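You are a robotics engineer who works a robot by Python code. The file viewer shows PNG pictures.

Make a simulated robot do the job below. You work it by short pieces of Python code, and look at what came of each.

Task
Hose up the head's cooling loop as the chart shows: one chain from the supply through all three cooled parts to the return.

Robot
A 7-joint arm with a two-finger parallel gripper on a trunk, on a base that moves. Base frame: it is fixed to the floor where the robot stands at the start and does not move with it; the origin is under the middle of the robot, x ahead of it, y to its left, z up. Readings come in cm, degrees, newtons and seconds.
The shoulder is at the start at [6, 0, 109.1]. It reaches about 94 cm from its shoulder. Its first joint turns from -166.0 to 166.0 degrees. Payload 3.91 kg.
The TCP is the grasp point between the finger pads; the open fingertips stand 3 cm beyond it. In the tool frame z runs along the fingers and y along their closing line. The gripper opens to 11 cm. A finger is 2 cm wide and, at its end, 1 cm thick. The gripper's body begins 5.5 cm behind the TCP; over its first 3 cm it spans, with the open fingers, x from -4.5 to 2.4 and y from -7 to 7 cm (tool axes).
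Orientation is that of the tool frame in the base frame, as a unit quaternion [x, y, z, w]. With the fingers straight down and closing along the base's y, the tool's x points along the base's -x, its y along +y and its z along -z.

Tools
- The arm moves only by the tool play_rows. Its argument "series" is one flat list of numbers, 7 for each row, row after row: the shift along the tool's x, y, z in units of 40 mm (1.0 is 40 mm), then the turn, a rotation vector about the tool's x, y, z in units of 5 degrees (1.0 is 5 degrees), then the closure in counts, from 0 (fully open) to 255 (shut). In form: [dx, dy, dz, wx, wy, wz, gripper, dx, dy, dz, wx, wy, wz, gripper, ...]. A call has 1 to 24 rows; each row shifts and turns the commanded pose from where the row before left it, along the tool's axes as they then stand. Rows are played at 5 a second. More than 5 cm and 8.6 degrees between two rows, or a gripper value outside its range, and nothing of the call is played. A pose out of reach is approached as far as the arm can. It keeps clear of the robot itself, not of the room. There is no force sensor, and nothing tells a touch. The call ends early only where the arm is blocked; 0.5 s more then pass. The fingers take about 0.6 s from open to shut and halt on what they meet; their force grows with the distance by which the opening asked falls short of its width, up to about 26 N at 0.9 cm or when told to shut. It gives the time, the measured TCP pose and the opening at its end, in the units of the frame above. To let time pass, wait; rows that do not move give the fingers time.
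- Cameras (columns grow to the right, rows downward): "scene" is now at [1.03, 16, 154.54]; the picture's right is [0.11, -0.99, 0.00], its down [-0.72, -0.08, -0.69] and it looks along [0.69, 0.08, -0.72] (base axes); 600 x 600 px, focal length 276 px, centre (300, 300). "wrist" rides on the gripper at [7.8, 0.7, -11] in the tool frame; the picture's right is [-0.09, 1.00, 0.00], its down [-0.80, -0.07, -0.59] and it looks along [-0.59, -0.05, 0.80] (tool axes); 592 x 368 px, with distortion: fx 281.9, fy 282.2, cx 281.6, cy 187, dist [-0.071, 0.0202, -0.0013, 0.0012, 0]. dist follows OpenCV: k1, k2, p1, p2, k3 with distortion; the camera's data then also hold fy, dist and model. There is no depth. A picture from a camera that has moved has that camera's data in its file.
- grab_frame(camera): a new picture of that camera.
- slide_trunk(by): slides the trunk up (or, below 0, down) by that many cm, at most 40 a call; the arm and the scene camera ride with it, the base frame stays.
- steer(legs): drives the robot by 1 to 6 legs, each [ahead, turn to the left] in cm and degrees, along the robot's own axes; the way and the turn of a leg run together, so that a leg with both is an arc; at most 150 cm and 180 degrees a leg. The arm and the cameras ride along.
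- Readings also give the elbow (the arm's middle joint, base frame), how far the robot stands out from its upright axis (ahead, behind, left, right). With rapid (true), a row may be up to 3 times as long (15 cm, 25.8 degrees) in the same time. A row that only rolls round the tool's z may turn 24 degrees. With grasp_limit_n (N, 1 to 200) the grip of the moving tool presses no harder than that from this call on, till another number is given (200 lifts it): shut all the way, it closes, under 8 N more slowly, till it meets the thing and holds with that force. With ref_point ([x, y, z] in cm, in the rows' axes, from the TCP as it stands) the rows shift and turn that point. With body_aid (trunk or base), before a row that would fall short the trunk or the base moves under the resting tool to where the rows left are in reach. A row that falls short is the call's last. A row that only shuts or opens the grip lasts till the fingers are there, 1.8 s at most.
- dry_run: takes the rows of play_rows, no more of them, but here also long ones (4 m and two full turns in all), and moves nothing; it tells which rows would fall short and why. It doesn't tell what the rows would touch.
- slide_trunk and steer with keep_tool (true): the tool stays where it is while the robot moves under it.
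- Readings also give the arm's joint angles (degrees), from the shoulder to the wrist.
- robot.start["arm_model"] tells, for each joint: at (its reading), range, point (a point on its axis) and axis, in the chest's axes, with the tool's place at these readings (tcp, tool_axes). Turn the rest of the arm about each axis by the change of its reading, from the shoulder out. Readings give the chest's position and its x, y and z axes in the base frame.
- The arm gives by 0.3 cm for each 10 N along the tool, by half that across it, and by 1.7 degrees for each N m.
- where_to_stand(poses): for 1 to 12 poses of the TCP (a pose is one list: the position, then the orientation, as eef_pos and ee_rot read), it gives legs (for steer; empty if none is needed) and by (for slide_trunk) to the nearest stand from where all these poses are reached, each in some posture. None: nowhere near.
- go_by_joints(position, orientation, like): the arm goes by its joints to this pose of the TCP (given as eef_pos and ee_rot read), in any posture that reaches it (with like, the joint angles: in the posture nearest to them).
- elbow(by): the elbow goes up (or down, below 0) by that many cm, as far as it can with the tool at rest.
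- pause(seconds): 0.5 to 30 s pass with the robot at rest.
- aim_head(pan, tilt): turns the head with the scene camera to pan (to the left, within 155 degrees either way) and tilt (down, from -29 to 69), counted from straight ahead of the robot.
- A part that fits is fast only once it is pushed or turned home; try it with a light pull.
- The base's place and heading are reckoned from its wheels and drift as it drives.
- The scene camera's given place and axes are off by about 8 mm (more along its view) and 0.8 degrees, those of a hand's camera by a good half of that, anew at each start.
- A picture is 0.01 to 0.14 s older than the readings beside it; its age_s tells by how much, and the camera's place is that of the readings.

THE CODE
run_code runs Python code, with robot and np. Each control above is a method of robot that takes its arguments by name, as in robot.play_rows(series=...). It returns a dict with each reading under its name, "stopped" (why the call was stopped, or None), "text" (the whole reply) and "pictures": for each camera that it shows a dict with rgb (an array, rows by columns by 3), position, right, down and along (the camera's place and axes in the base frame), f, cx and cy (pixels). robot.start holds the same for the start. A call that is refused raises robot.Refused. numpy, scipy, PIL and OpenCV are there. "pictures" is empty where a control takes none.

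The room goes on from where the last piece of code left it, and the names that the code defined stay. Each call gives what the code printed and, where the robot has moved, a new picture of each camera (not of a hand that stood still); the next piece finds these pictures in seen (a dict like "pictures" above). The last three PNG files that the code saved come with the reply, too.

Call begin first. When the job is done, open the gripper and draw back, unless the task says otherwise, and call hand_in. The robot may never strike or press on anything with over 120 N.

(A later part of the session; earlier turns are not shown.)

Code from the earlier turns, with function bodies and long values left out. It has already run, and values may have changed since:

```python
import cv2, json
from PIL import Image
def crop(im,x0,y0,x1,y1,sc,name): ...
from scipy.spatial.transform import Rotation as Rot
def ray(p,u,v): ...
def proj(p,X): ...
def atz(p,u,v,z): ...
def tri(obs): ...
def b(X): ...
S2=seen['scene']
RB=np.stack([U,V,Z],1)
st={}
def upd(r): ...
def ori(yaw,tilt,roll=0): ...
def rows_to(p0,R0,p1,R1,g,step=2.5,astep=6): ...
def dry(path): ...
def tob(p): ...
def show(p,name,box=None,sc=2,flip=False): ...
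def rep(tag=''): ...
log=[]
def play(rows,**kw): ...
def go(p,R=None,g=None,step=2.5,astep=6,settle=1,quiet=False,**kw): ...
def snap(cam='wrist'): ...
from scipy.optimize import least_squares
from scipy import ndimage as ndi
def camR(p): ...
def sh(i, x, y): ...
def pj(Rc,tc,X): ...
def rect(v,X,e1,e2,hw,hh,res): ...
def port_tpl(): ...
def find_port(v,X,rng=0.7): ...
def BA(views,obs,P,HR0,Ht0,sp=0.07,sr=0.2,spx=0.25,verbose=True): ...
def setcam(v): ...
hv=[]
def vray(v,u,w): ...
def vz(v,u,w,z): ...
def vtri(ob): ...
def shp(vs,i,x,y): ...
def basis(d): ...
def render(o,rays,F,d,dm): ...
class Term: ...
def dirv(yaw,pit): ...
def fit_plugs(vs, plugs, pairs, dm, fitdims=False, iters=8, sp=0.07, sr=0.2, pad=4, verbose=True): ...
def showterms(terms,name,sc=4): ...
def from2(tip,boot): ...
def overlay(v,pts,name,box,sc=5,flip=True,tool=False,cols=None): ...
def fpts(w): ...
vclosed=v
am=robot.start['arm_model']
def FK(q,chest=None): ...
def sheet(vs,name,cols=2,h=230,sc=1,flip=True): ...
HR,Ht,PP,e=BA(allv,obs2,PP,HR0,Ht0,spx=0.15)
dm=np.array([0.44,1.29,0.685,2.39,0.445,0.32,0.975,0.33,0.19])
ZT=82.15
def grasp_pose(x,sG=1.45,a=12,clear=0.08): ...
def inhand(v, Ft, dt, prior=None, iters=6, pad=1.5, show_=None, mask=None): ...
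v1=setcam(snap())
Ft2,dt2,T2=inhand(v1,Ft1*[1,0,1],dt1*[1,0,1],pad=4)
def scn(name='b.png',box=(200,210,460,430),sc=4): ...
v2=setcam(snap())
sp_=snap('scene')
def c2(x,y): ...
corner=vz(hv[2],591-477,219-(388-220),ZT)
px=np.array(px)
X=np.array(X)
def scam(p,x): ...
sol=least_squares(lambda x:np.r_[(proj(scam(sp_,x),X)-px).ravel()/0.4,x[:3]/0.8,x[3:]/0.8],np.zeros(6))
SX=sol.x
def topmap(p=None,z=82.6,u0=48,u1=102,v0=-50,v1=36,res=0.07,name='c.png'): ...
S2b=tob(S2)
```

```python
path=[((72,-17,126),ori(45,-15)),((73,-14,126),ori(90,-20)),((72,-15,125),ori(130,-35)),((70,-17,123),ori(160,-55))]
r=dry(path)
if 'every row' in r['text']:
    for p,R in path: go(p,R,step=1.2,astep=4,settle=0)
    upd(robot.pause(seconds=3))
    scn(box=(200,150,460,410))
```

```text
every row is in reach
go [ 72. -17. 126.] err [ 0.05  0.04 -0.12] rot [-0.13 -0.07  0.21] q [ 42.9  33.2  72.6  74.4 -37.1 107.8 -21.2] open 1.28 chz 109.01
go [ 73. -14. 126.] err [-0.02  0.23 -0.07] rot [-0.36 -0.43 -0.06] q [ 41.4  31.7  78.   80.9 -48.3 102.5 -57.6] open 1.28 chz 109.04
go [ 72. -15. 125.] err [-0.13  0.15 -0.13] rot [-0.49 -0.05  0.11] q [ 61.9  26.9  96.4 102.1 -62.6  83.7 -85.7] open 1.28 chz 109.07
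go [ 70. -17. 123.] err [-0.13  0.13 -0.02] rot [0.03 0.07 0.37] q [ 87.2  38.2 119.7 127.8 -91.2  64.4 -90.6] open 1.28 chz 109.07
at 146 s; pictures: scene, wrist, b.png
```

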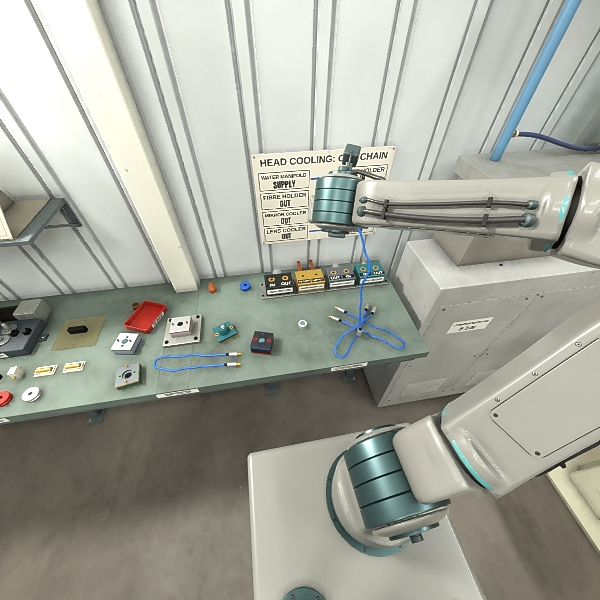

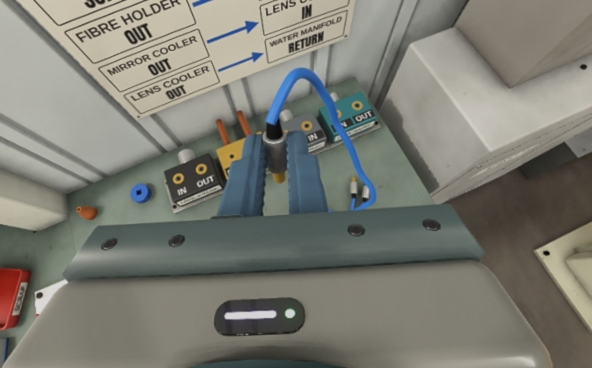

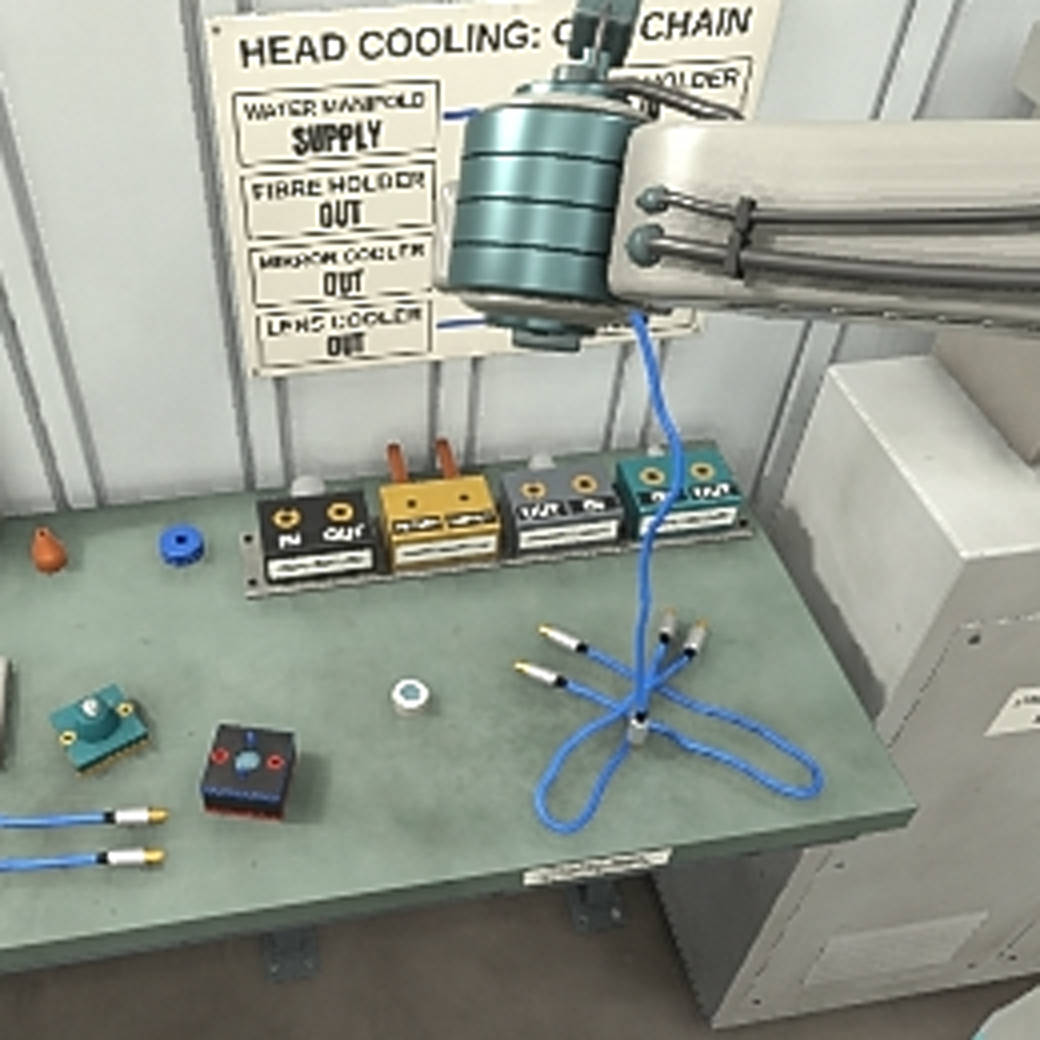

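```python
print(RB.T@np.array(st['r']['elbow']))
go((72,-17,131),ori(160,-60),step=1,astep=3,settle=0)
upd(robot.pause(seconds=3))
scn(box=(200,150,460,410))
```

```text
[ 28.979 -35.719 140.12 ]
go [ 72. -17. 131.] err [0.02 0.07 0.16] rot [-0.31 -0.49  0.12] q [ 87.   36.4 123.5 117.7 -89.6  66.6 -98. ] open 1.28 chz 109.07
at 152 s; pictures: scene, wrist, b.png
```

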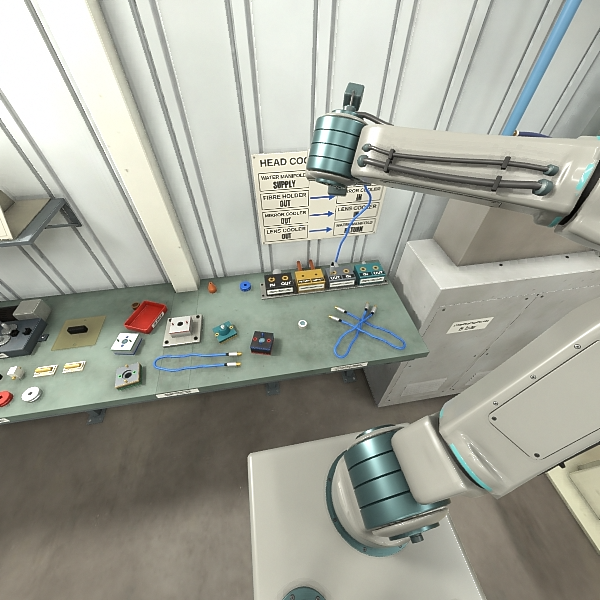

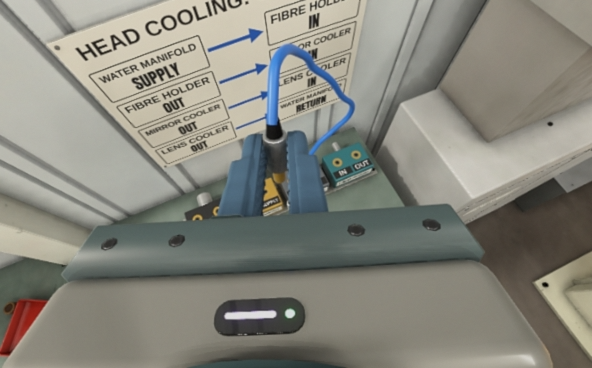

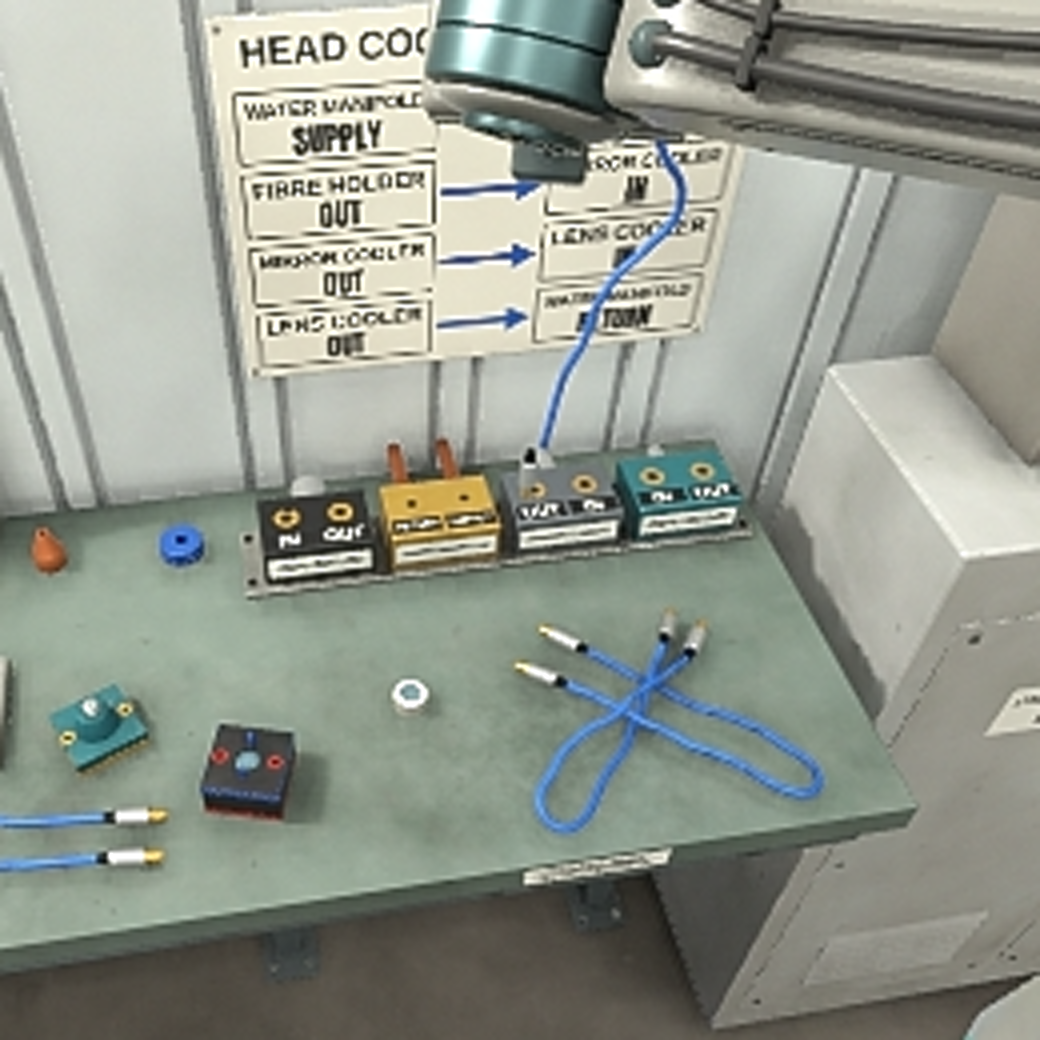

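```python
ims=[]
for i in range(6):
    upd(robot.pause(seconds=0.7));p=snap('scene');ims.append(cv2.resize(p['rgb'][170:300,305:385],None,fx=3,fy=3,interpolation=cv2.INTER_CUBIC))
Image.fromarray(np.hstack(ims)).save('a.png')
w_=setcam(snap());show(w_,'b.png',(200,20,400,220),4)
```

```text
at 160 s; pictures: scene, wrist, a.png, b.png
```

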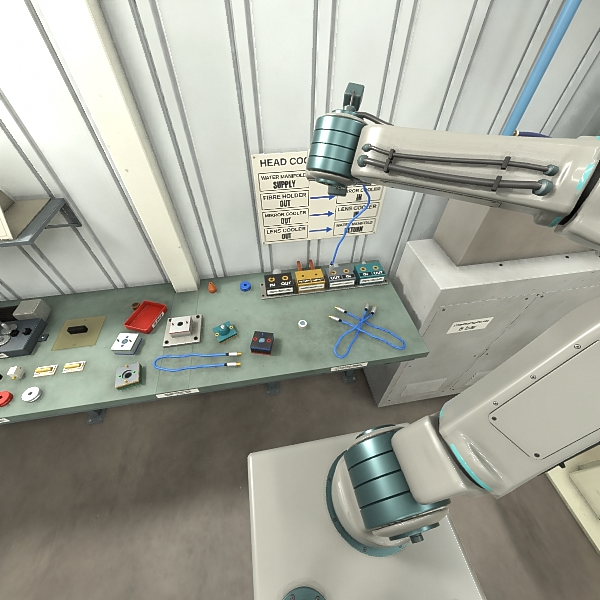

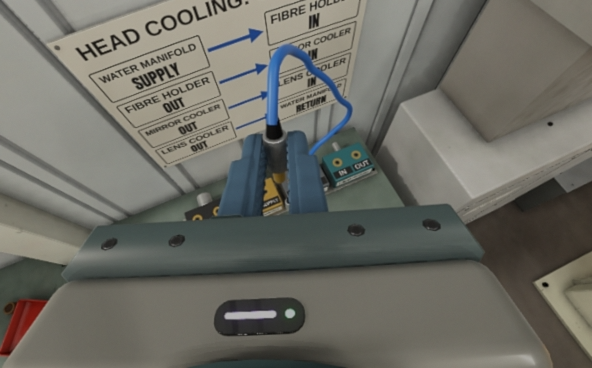

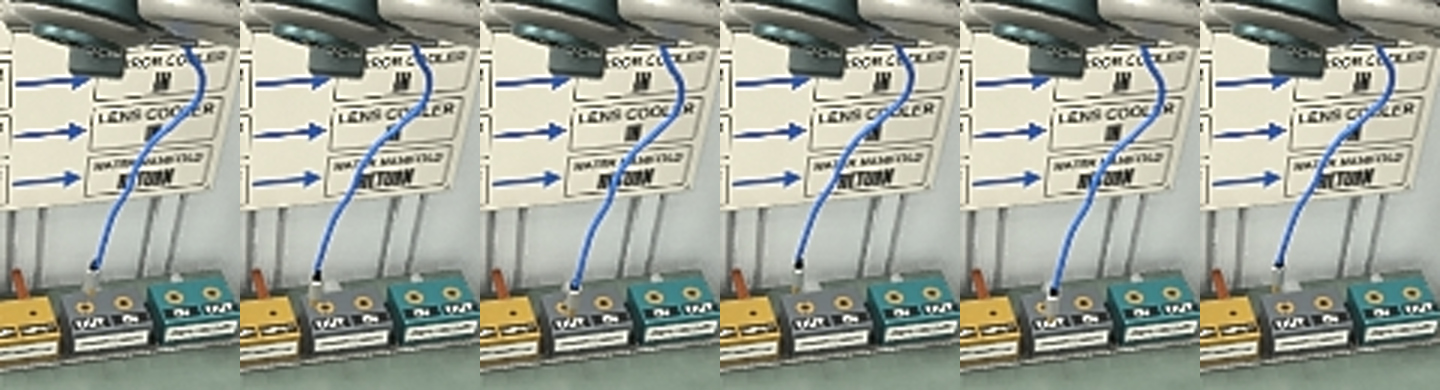

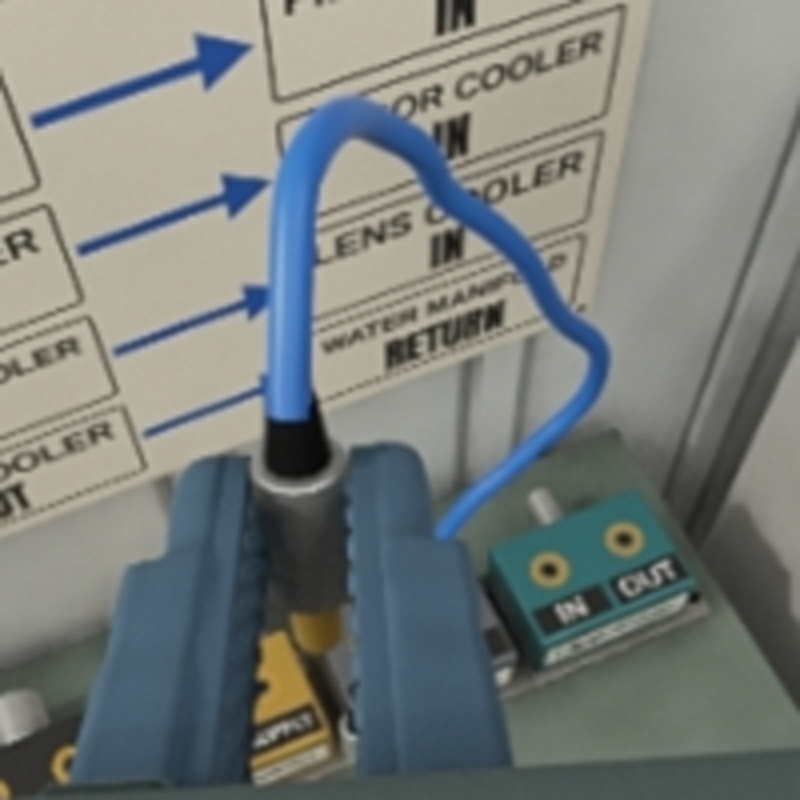

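```python
q=scam(p,SX)
for z in (88,92,96): print(z,atz(q,333,263,z))
go((68,-2,129),ori(155,-60),step=0.7,astep=2,settle=0)
upd(robot.pause(seconds=4))
ims=[]
for i in range(3):
    upd(robot.pause(seconds=0.6));p=snap('scene');ims.append(cv2.resize(p['rgb'][190:350,240:360],None,fx=4,fy=4,interpolation=cv2.INTER_CUBIC))
Image.fromarray(np.hstack(ims)).save('a.png')
```

```text
88 [ 94.658 -25.036  88.   ]
92 [ 90.132 -23.567  92.   ]
96 [ 85.606 -22.097  96.   ]
go [ 68.  -2. 129.] err [-0.17  0.16 -0.15] rot [-0.37 -0.29  0.03] q [ 73.5  16.1 121.  116.6 -78.3  72.1 -79.8] open 1.28 chz 109.07
at 173 s; pictures: scene, wrist, a.png
```

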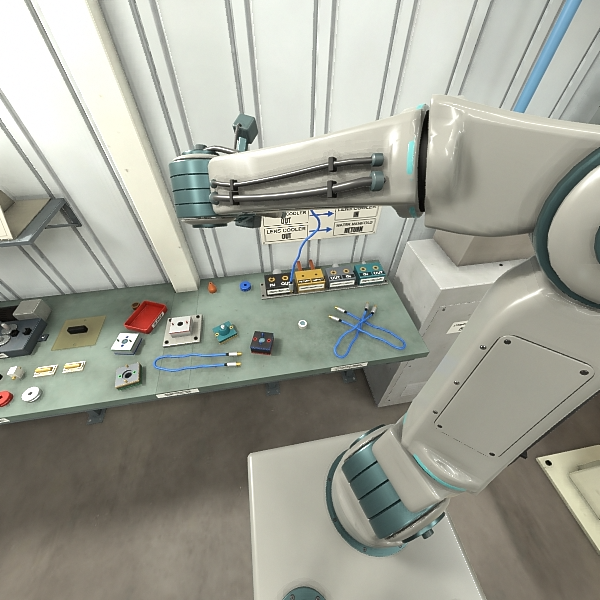

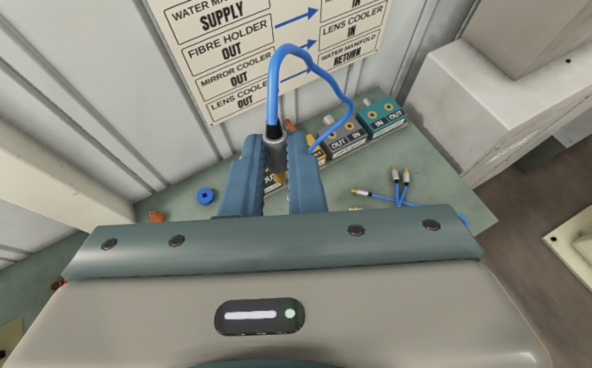

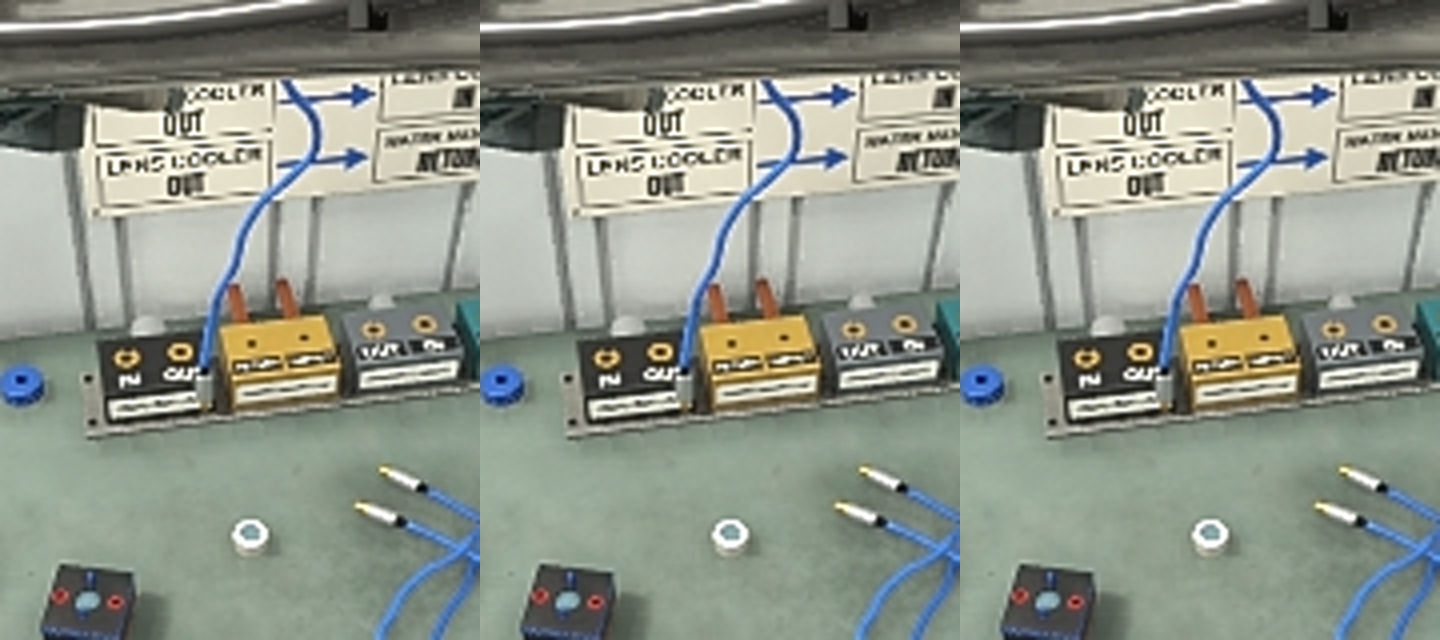

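```python
def f(x):
    o=np.array(x);o1=Rot.from_euler('z',5,degrees=True).as_matrix()@o
    return np.r_[proj(q,np.array([72,-17,131])+o1)-[333,264],proj(q,np.array([68,-2,129])+o)-[291,287]]
sol=least_squares(f,[12,-5,-38]);print(sol.x,sol.fun)
go((68,1,123),ori(155,-60),step=0.5,astep=2,settle=0)
upd(robot.pause(seconds=2))
p=scn(box=(220,190,420,380),sc=5)
```

```text
[  9.765  -5.118 -33.027] [ 0.538  1.523 -0.43  -1.502]
go [ 68.   1. 123.] err [-0.05  0.15 -0.3 ] rot [-0.4  -0.27 -0.13] q [ 70.3   2.3 111.3 121.1 -74.5  58.3 -71. ] open 1.28 chz 109.06
at 178 s; pictures: scene, wrist, b.png
```

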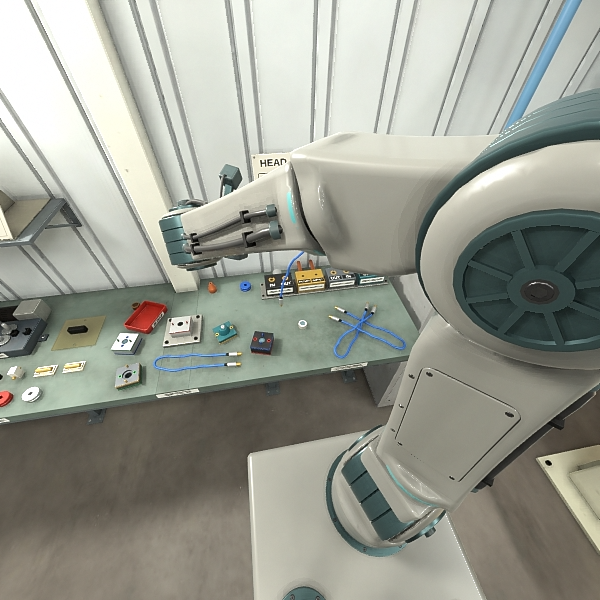

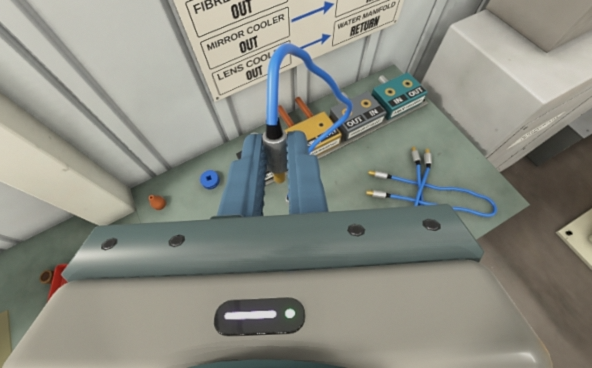

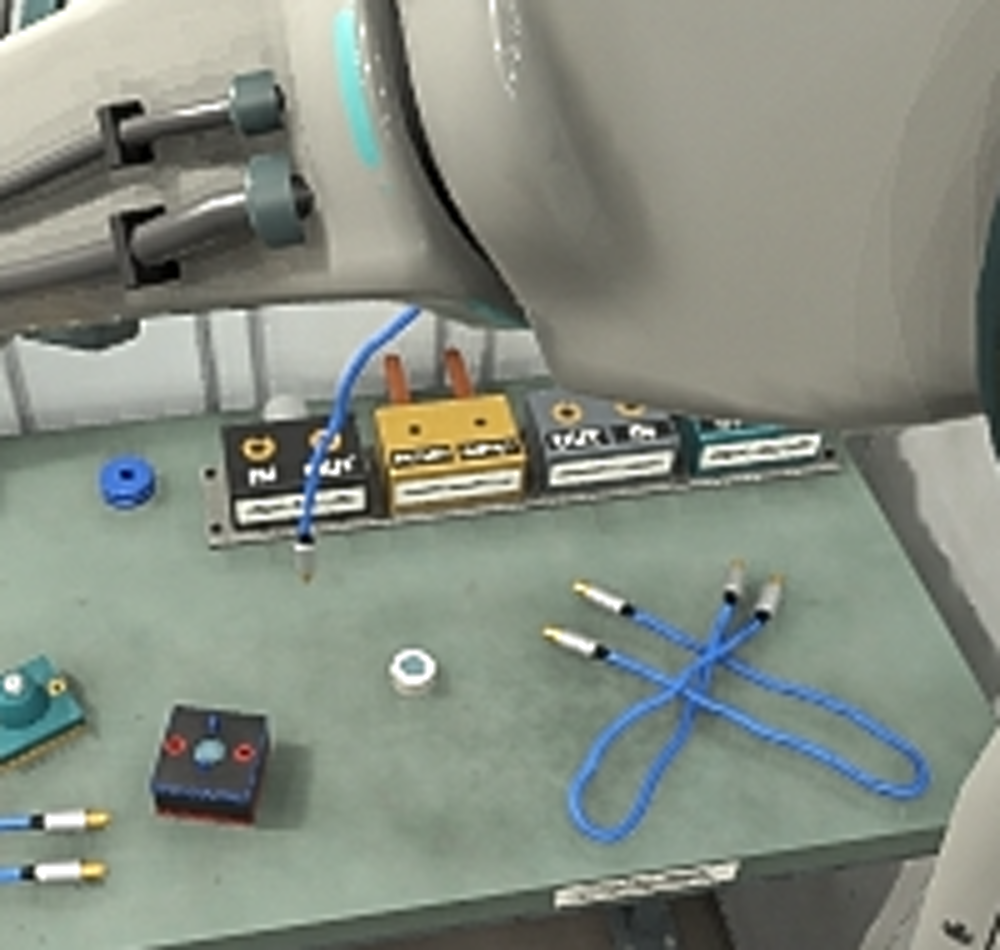

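```python
for z in (82.2,85,87.5): print(z,atz(q,281,305.5,z))
go((70,1,117.5),ori(155,-60),step=0.5,astep=2,settle=2)
p1=snap('scene')
go((70,-8,112),ori(155,-60),step=0.7,astep=2,settle=2)
show(p1,'a.png',(220,190,420,380),4)
p=scn(box=(220,190,420,380),sc=5)
```

```text
82.2 [82.376 -3.995 82.2  ]
85 [79.939 -3.866 85.   ]
87.5 [77.763 -3.75  87.5  ]
go [ 70.    1.  117.5] err [-0.07  0.11 -0.14] rot [-0.35 -0.3  -0.23] q [ 80.3 -12.6 111.5 123.7 -71.6  40.8 -65.9] open 1.28 chz 109.05
go [ 70.  -8. 112.] err [-0.02 -0.05 -0.3 ] rot [-0.4  -0.27 -0.13] q [ 87.2 -15.2 105.4 136.  -98.4  28.2 -41.8] open 1.28 chz 109.02
at 186 s; pictures: scene, wrist, a.png, b.png
```

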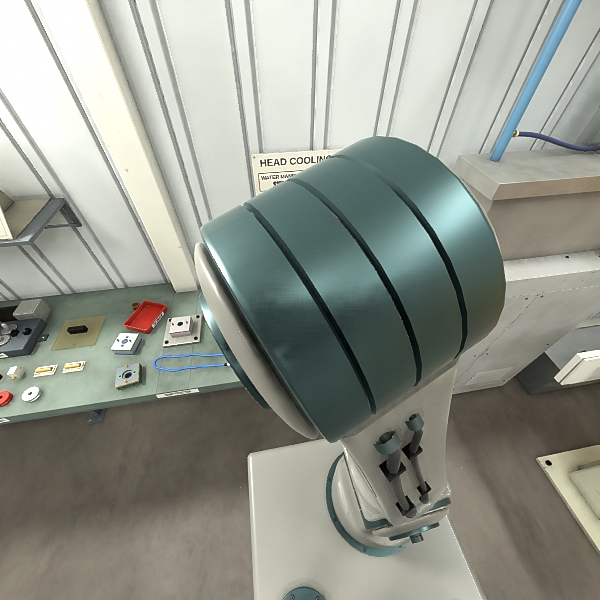

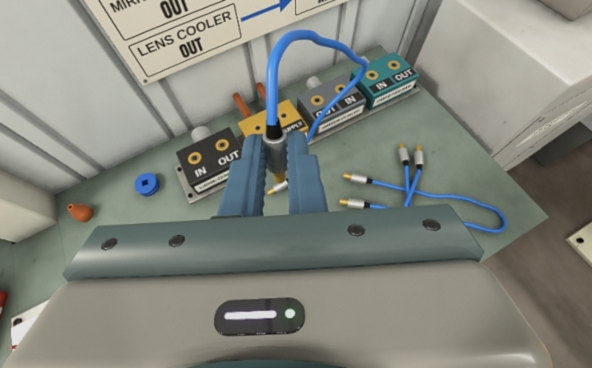

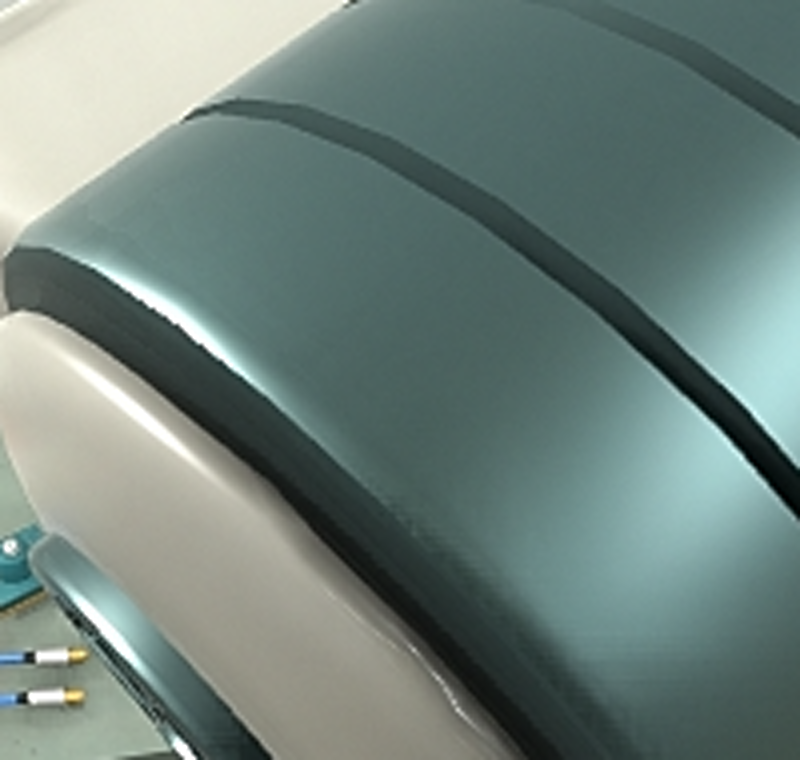

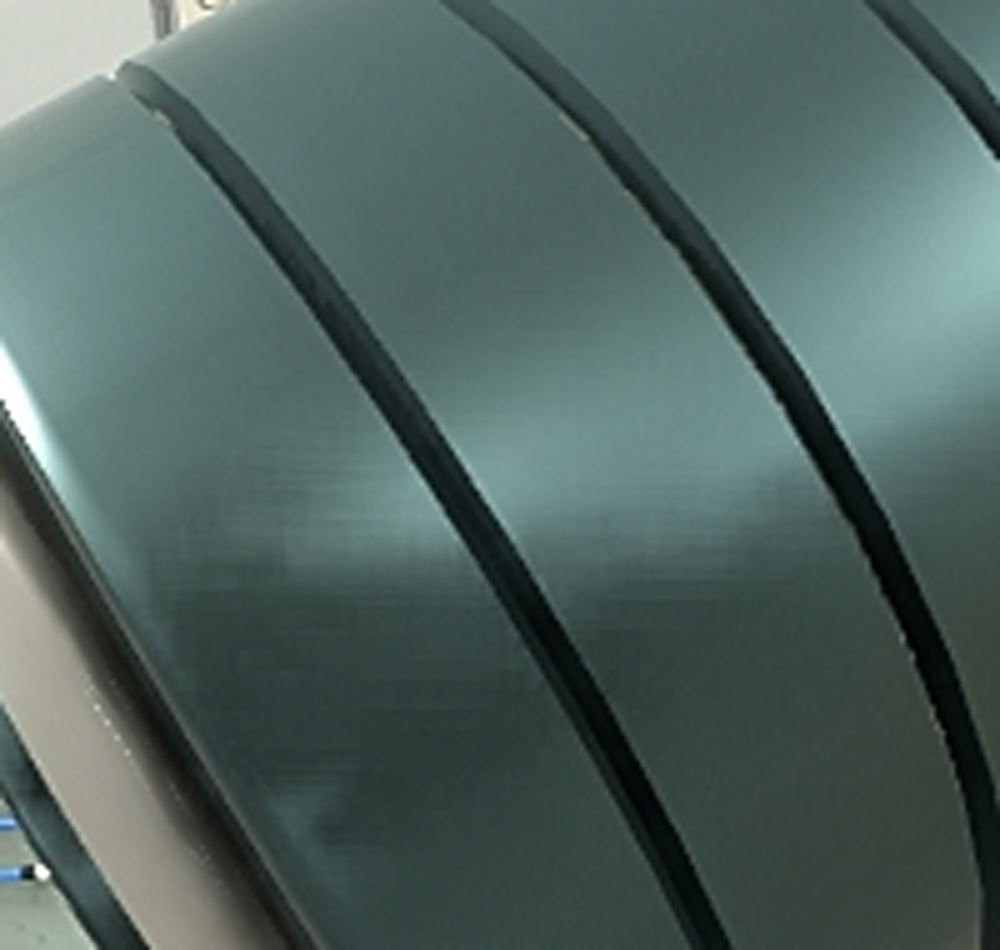

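```python
print(RB.T@np.array(st['r']['elbow']))
lim=np.array(am['range'])
def IK(p,R,q0,fix=None,w=0.002):
    q0=np.array(q0,float)
    def f(qq):
        t,Rt,_=FK(qq);e=np.r_[t-p,np.degrees(Rot.from_matrix(Rt@R.T).as_rotvec())*.3,(qq-q0)*w]
        if fix: e=np.r_[e,qq[fix[0]]-fix[1]]
        return e
    s_=least_squares(f,np.clip(q0,lim[:,0]+.1,lim[:,1]-.1),bounds=(lim[:,0],lim[:,1]));return s_.x,np.abs(s_.fun[:6]).max()
qq=st['q'].copy()
for q2 in range(-10,50,5):
    qq,e=IK(st['cp'],st['cR'],qq,fix=(1,q2));print(np.round(qq,1),round(e,2),FK(qq)[2][3])
```

```text
[ 27.725  -2.821 145.28 ]
[ 93.  -10.  113.3 135.7 -97.5  33.  -45. ] 0.0 [ 28.737  -6.24  146.183]
[123.7  -5.  147.  135.7 -98.3  39.5 -46.6] 0.02 [ 30.213  -9.857 146.599]
[124.2  -0.6 147.  137.2 -98.4  37.5 -49.6] 0.92 [ 28.651 -12.323 146.986]
[  8.    5.   33.8 135.7 -99.2  45.1 -47.9] 0.02 [ 31.63  -12.911 146.602]
[  37.9   10.    66.6  135.7 -100.3   51.7  -49.3] 0.0 [ 33.494 -16.289 146.185]
[  45.6   15.    76.7  135.7 -101.3   57.2  -50.6] 0.0 [ 35.124 -19.089 145.504]
[  48.7   20.    82.2  135.7 -102.4   62.5  -51.9] 0.0 [ 36.773 -21.664 144.558]
[  50.    25.    86.   135.7 -103.5   67.8  -53.2] 0.0 [ 38.455 -24.058 143.354]
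[  50.5   30.    89.   135.7 -104.7   73.   -54.6] 0.0 [ 40.165 -26.271 141.901]
[  50.4   35.    91.4  135.7 -106.1   78.1  -56.1] 0.0 [ 41.891 -28.289 140.21 ]
[  50.1   40.    93.7  135.7 -107.5   83.2  -57.6] 0.0 [ 43.621 -30.096 138.294]
[  49.5   45.    95.8  135.7 -109.1   88.3  -59.3] 0.0 [ 45.34  -31.678 136.167]
at 186 s; pictures: none, as the robot has not moved
```

```python
qt=np.array([50.5,30,89,135.7,-104.7,73,-54.6])
for t in np.linspace(0,1,6):
    a,Rr,_=FK(st['q']*(1-t)+qt*t);print(a-st['cp'],np.degrees(Rot.from_matrix(Rr@st['cR'].T).magnitude()))
def frame_fit(lg):
    Rm=Rot.from_matrix([l[3]@l[1].T for l in lg]).mean();t=np.mean([l[2]-Rm.apply(l[0]) for l in lg],0)
    print('rot',np.degrees(Rm.as_rotvec()),'resid sd',np.std([l[2]-Rm.apply(l[0])-t for l in lg],0),'shift at port',Rm.apply([90,-20,88])+t-[90,-20,88])
    return Rm.as_matrix(),t
FR,FT=frame_fit(log)
```

```text
[-0.    -0.009 -0.328] 0.513016868747162
[-0.16   0.238  2.473] 3.7909261249870574
[-0.249  0.038  3.88 ] 5.532283755420351
[-0.192 -0.269  3.865] 5.45805798750789
[-0.057 -0.364  2.513] 3.59233432494198
[-0.019 -0.012  0.007] 0.05224655298047486
rot [-0.196 -0.234  0.081] resid sd [0.123 0.114 0.102] shift at port [ 0.095 -0.056  0.059]
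at 186 s; pictures: none, as the robot has not moved
```

```python
def gj(p,R,like):
    p=np.array(p,float)
    pb=RB@(FR@p+FT);Rb=RB@FR@R
    r=upd(robot.go_by_joints(position=[float(x) for x in pb],orientation=[float(x) for x in Rot.from_matrix(Rb).as_quat()],like=[float(x) for x in like]))
    st['cp']=p.copy();st['cR']=R.copy()
    print('gj err',st['p']-p,np.degrees(Rot.from_matrix(st['R']@R.T).as_rotvec()),st['q'],st['open'],r['chest position'])
    return r
gj(st['cp'],st['cR'],qt)
upd(robot.pause(seconds=1))
p=scn(box=(220,190,420,380),sc=5)
```

```text
gj err [ 0.077 -0.026 -0.1  ] [-0.224 -0.462  0.141] [  49.5   26.6   86.2  135.9 -104.7   69.7  -53. ] 1.28 [22.88, -5.85, 109.12]
at 192 s; pictures: scene, wrist, b.png
```

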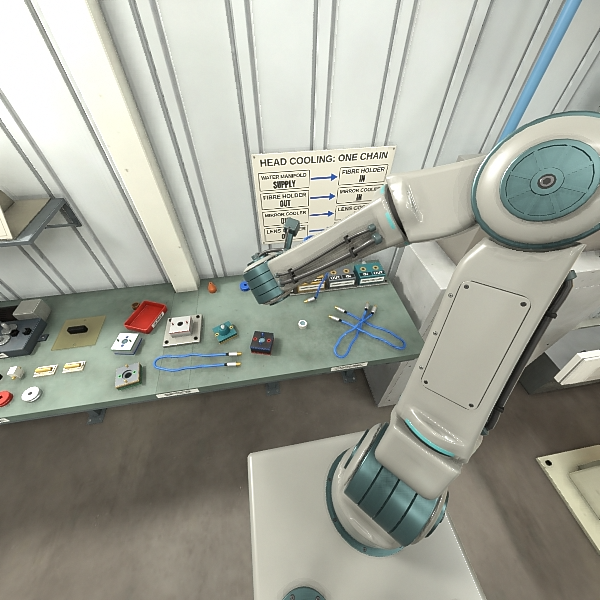

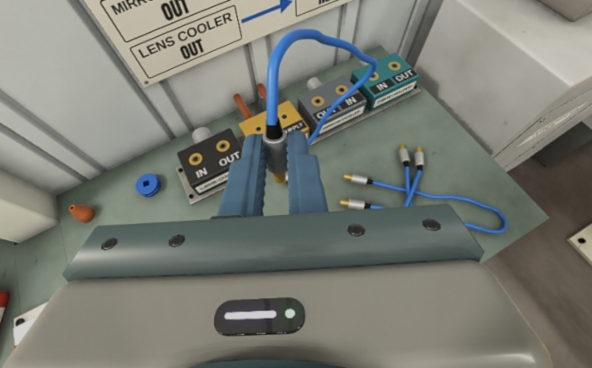

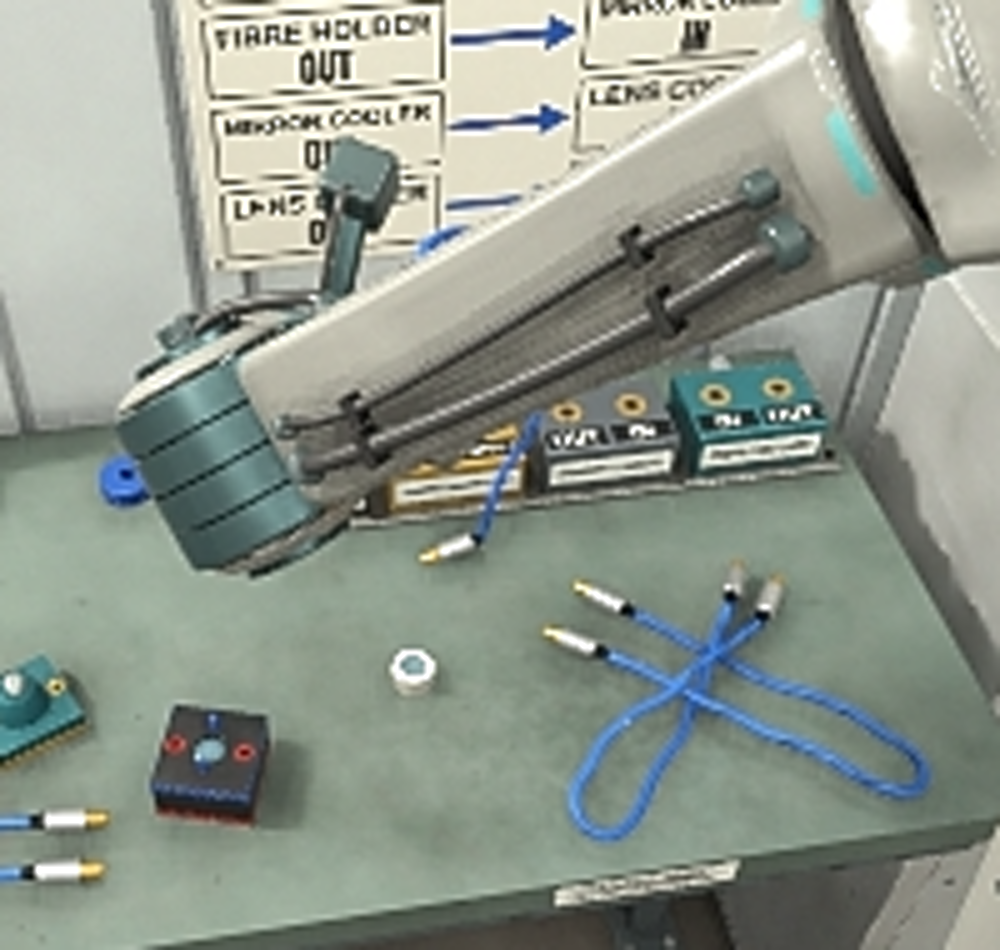

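```python
go((69,-16,105),ori(152,-68),step=0.7,astep=2,settle=2)
p=scn(box=(220,190,420,380),sc=5)
```

```text
go [ 69. -16. 105.] err [ 0.12  0.01 -0.24] rot [-0.09 -0.19  0.28] q [  46.4   35.7   68.8  146.4 -129.    81.1  -36.7] open 1.28 chz 109.23
at 198 s; pictures: scene, wrist, b.png
```

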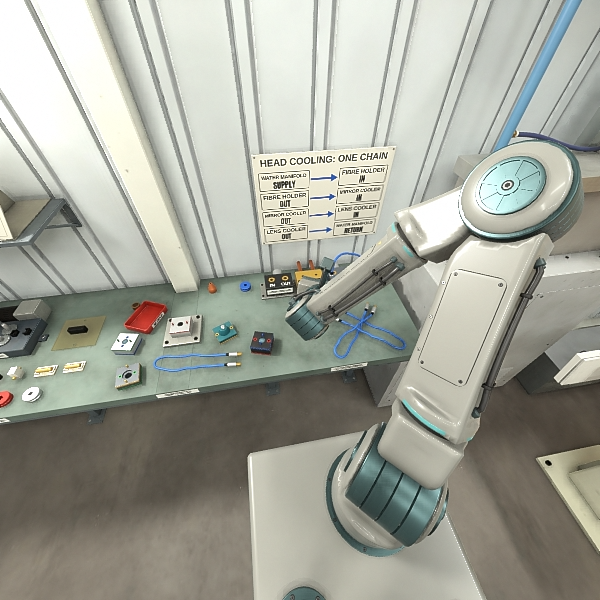

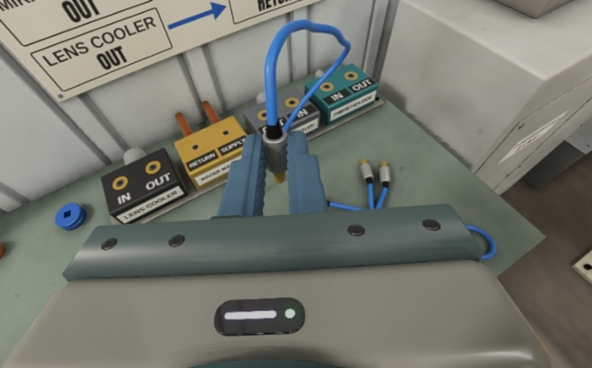

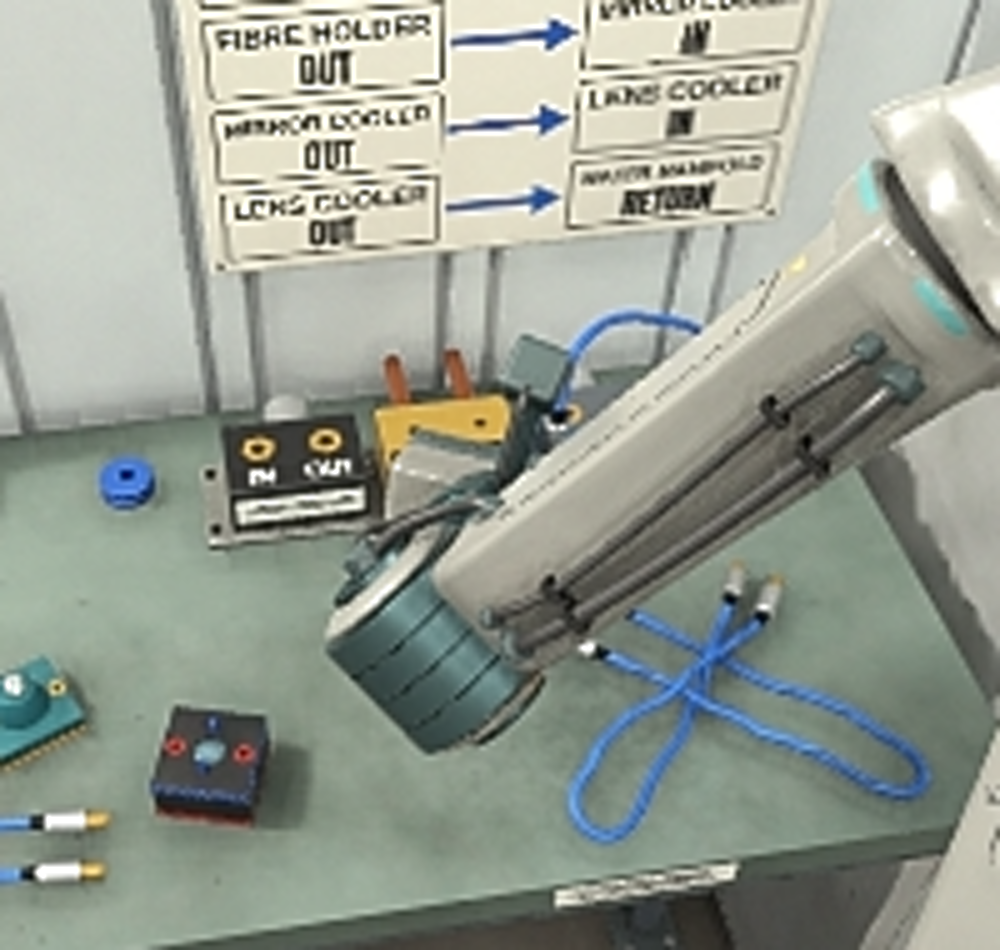

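```python
go((77,-15,98),ori(152,-76),step=0.7,astep=2,settle=2)
w1=setcam(snap())
go((84,-11,95),ori(155,-78),step=0.7,astep=2,settle=2)
show(w1,'a.png',None,1.5)
p=scn(box=(220,190,420,380),sc=5)
```

```text
go [ 77. -15.  98.] err [-0.03  0.11 -0.18] rot [-0.   -0.37 -0.01] q [  31.1   53.9   51.1  133.  -145.2   93.7  -35.4] open 1.28 chz 109.18
go [ 84. -11.  95.] err [ 0.07  0.01 -0.16] rot [-0.39 -0.08  0.07] q [  23.6   61.4   47.1  118.7 -149.9   90.1  -39.9] open 1.28 chz 109.0
at 206 s; pictures: scene, wrist, a.png, b.png
```

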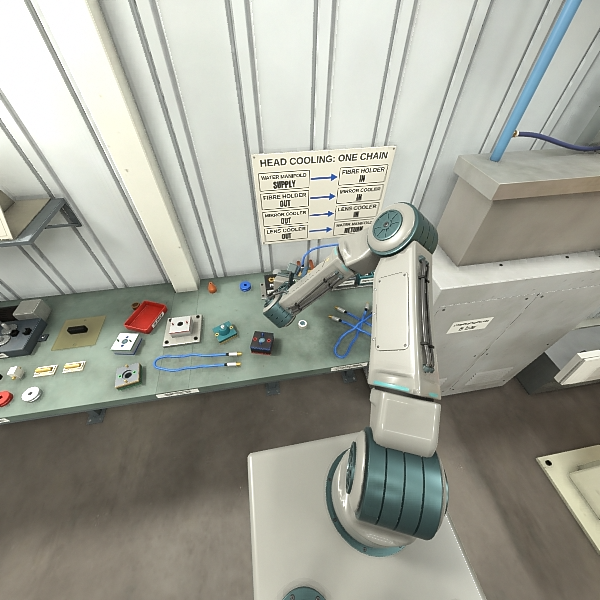

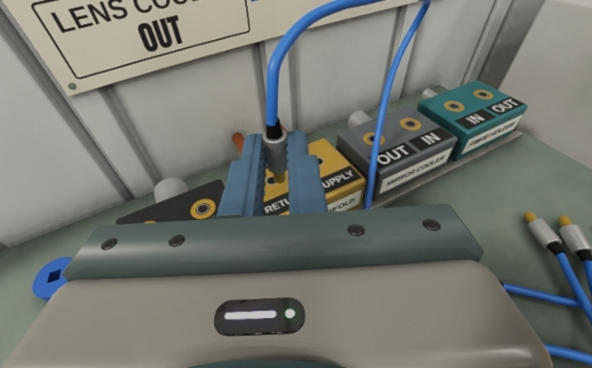

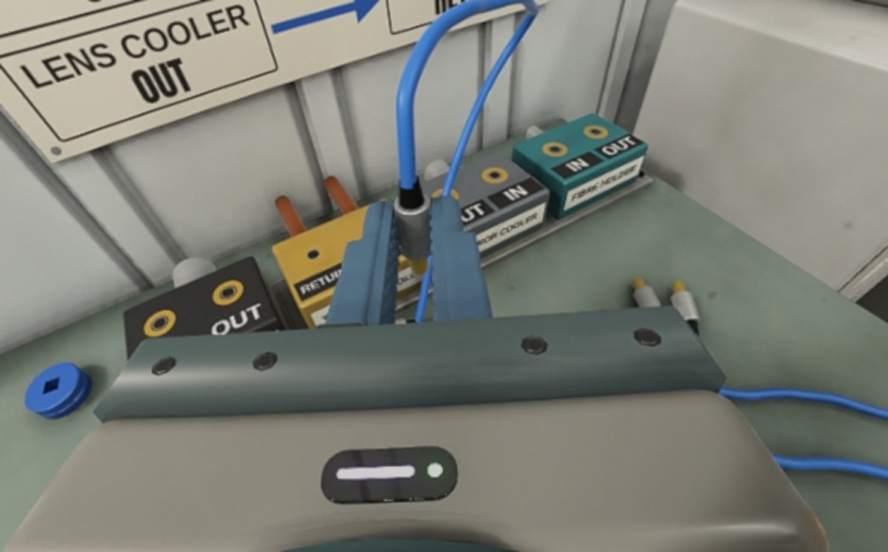

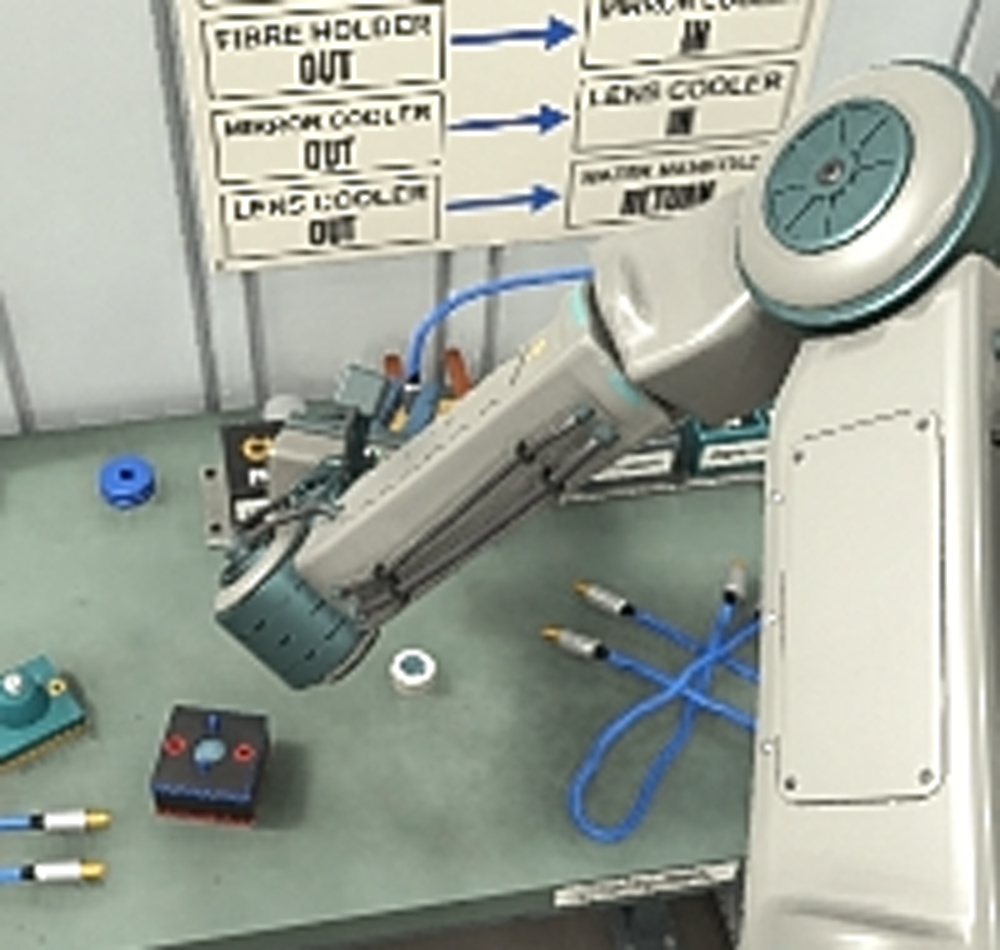

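```python
def plug_tool_pose(Ft,dt,tipw,yaw):
    # tool pose that has the plug vertical with its tip at tipw
    a=np.degrees(np.arctan2(-dt[0],dt[2]));R=ori(yaw,-a)
    dw=R@dt;c=np.cross(dw,[0,0,-1.]);R=Rot.from_rotvec(c).as_matrix()@R
    return np.array(tipw)-R@(Ft+dt*dm[1]),R
Fh=np.array([-1.33,0,2.9]);dh=np.array([-np.sin(np.radians(78.5)),0,np.cos(np.radians(78.5))])
p,R=plug_tool_pose(Fh,dh,PP[2]+[0,0,1.5],166)
go(p+[-1,0,1.5],R,step=1,astep=3);go(p,R,step=.5,settle=2)
w1=setcam(snap())
g=vclosed['rgb'].astype(int);fm=((g[...,2]-g[...,1]>5)&(g[...,0]<110));fm[:128]=False;fm[:,:200]=False;fm[:,340:]=False
fm=ndi.binary_dilation(ndi.binary_closing(fm,iterations=2),iterations=2);FM=~fm;FM[:121]=False
Ft3,dt3,T3=inhand(w1,Fh,dh,pad=2.5,mask=FM,prior=[1,1,1,.3,.3])
Ft4,dt4,T4=inhand(v1,Fh,dh,pad=2.5,mask=FM,prior=[1,1,1,.3,.3])
showterms([T3,T4],'a.png',6)
overlay(w1,PP,'b.png',(150,100,400,230),5,flip=False)
```

```text
go [ 87.54 -12.41  93.12] err [-0.11 -0.13 -0.03] rot [-0.18  0.04  0.14] q [  26.7   61.9   42.   115.7 -164.1   77.5  -38.5] open 1.28 chz 109.0
go [ 88.54 -12.41  91.62] err [-0.03 -0.03  0.01] rot [-0.18  0.04  0.14] q [  23.5   62.8   38.   112.9 -164.2   76.4  -35.6] open 1.28 chz 109.33
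inhand F [-1.313 -0.014  2.99 ] tip [-2.565 -0.014  3.3  ] a 76.08 side 0.01 sd [0.041 0.012 0.056 0.005 0.007] rms 9.3
inhand F [-1.393 -0.038  2.999] tip [-2.663 -0.051  3.229] a 79.74 side -0.57 sd [0.035 0.011 0.053 0.004 0.006] rms 10.8
at 209 s; pictures: scene, wrist, a.png, b.png
```

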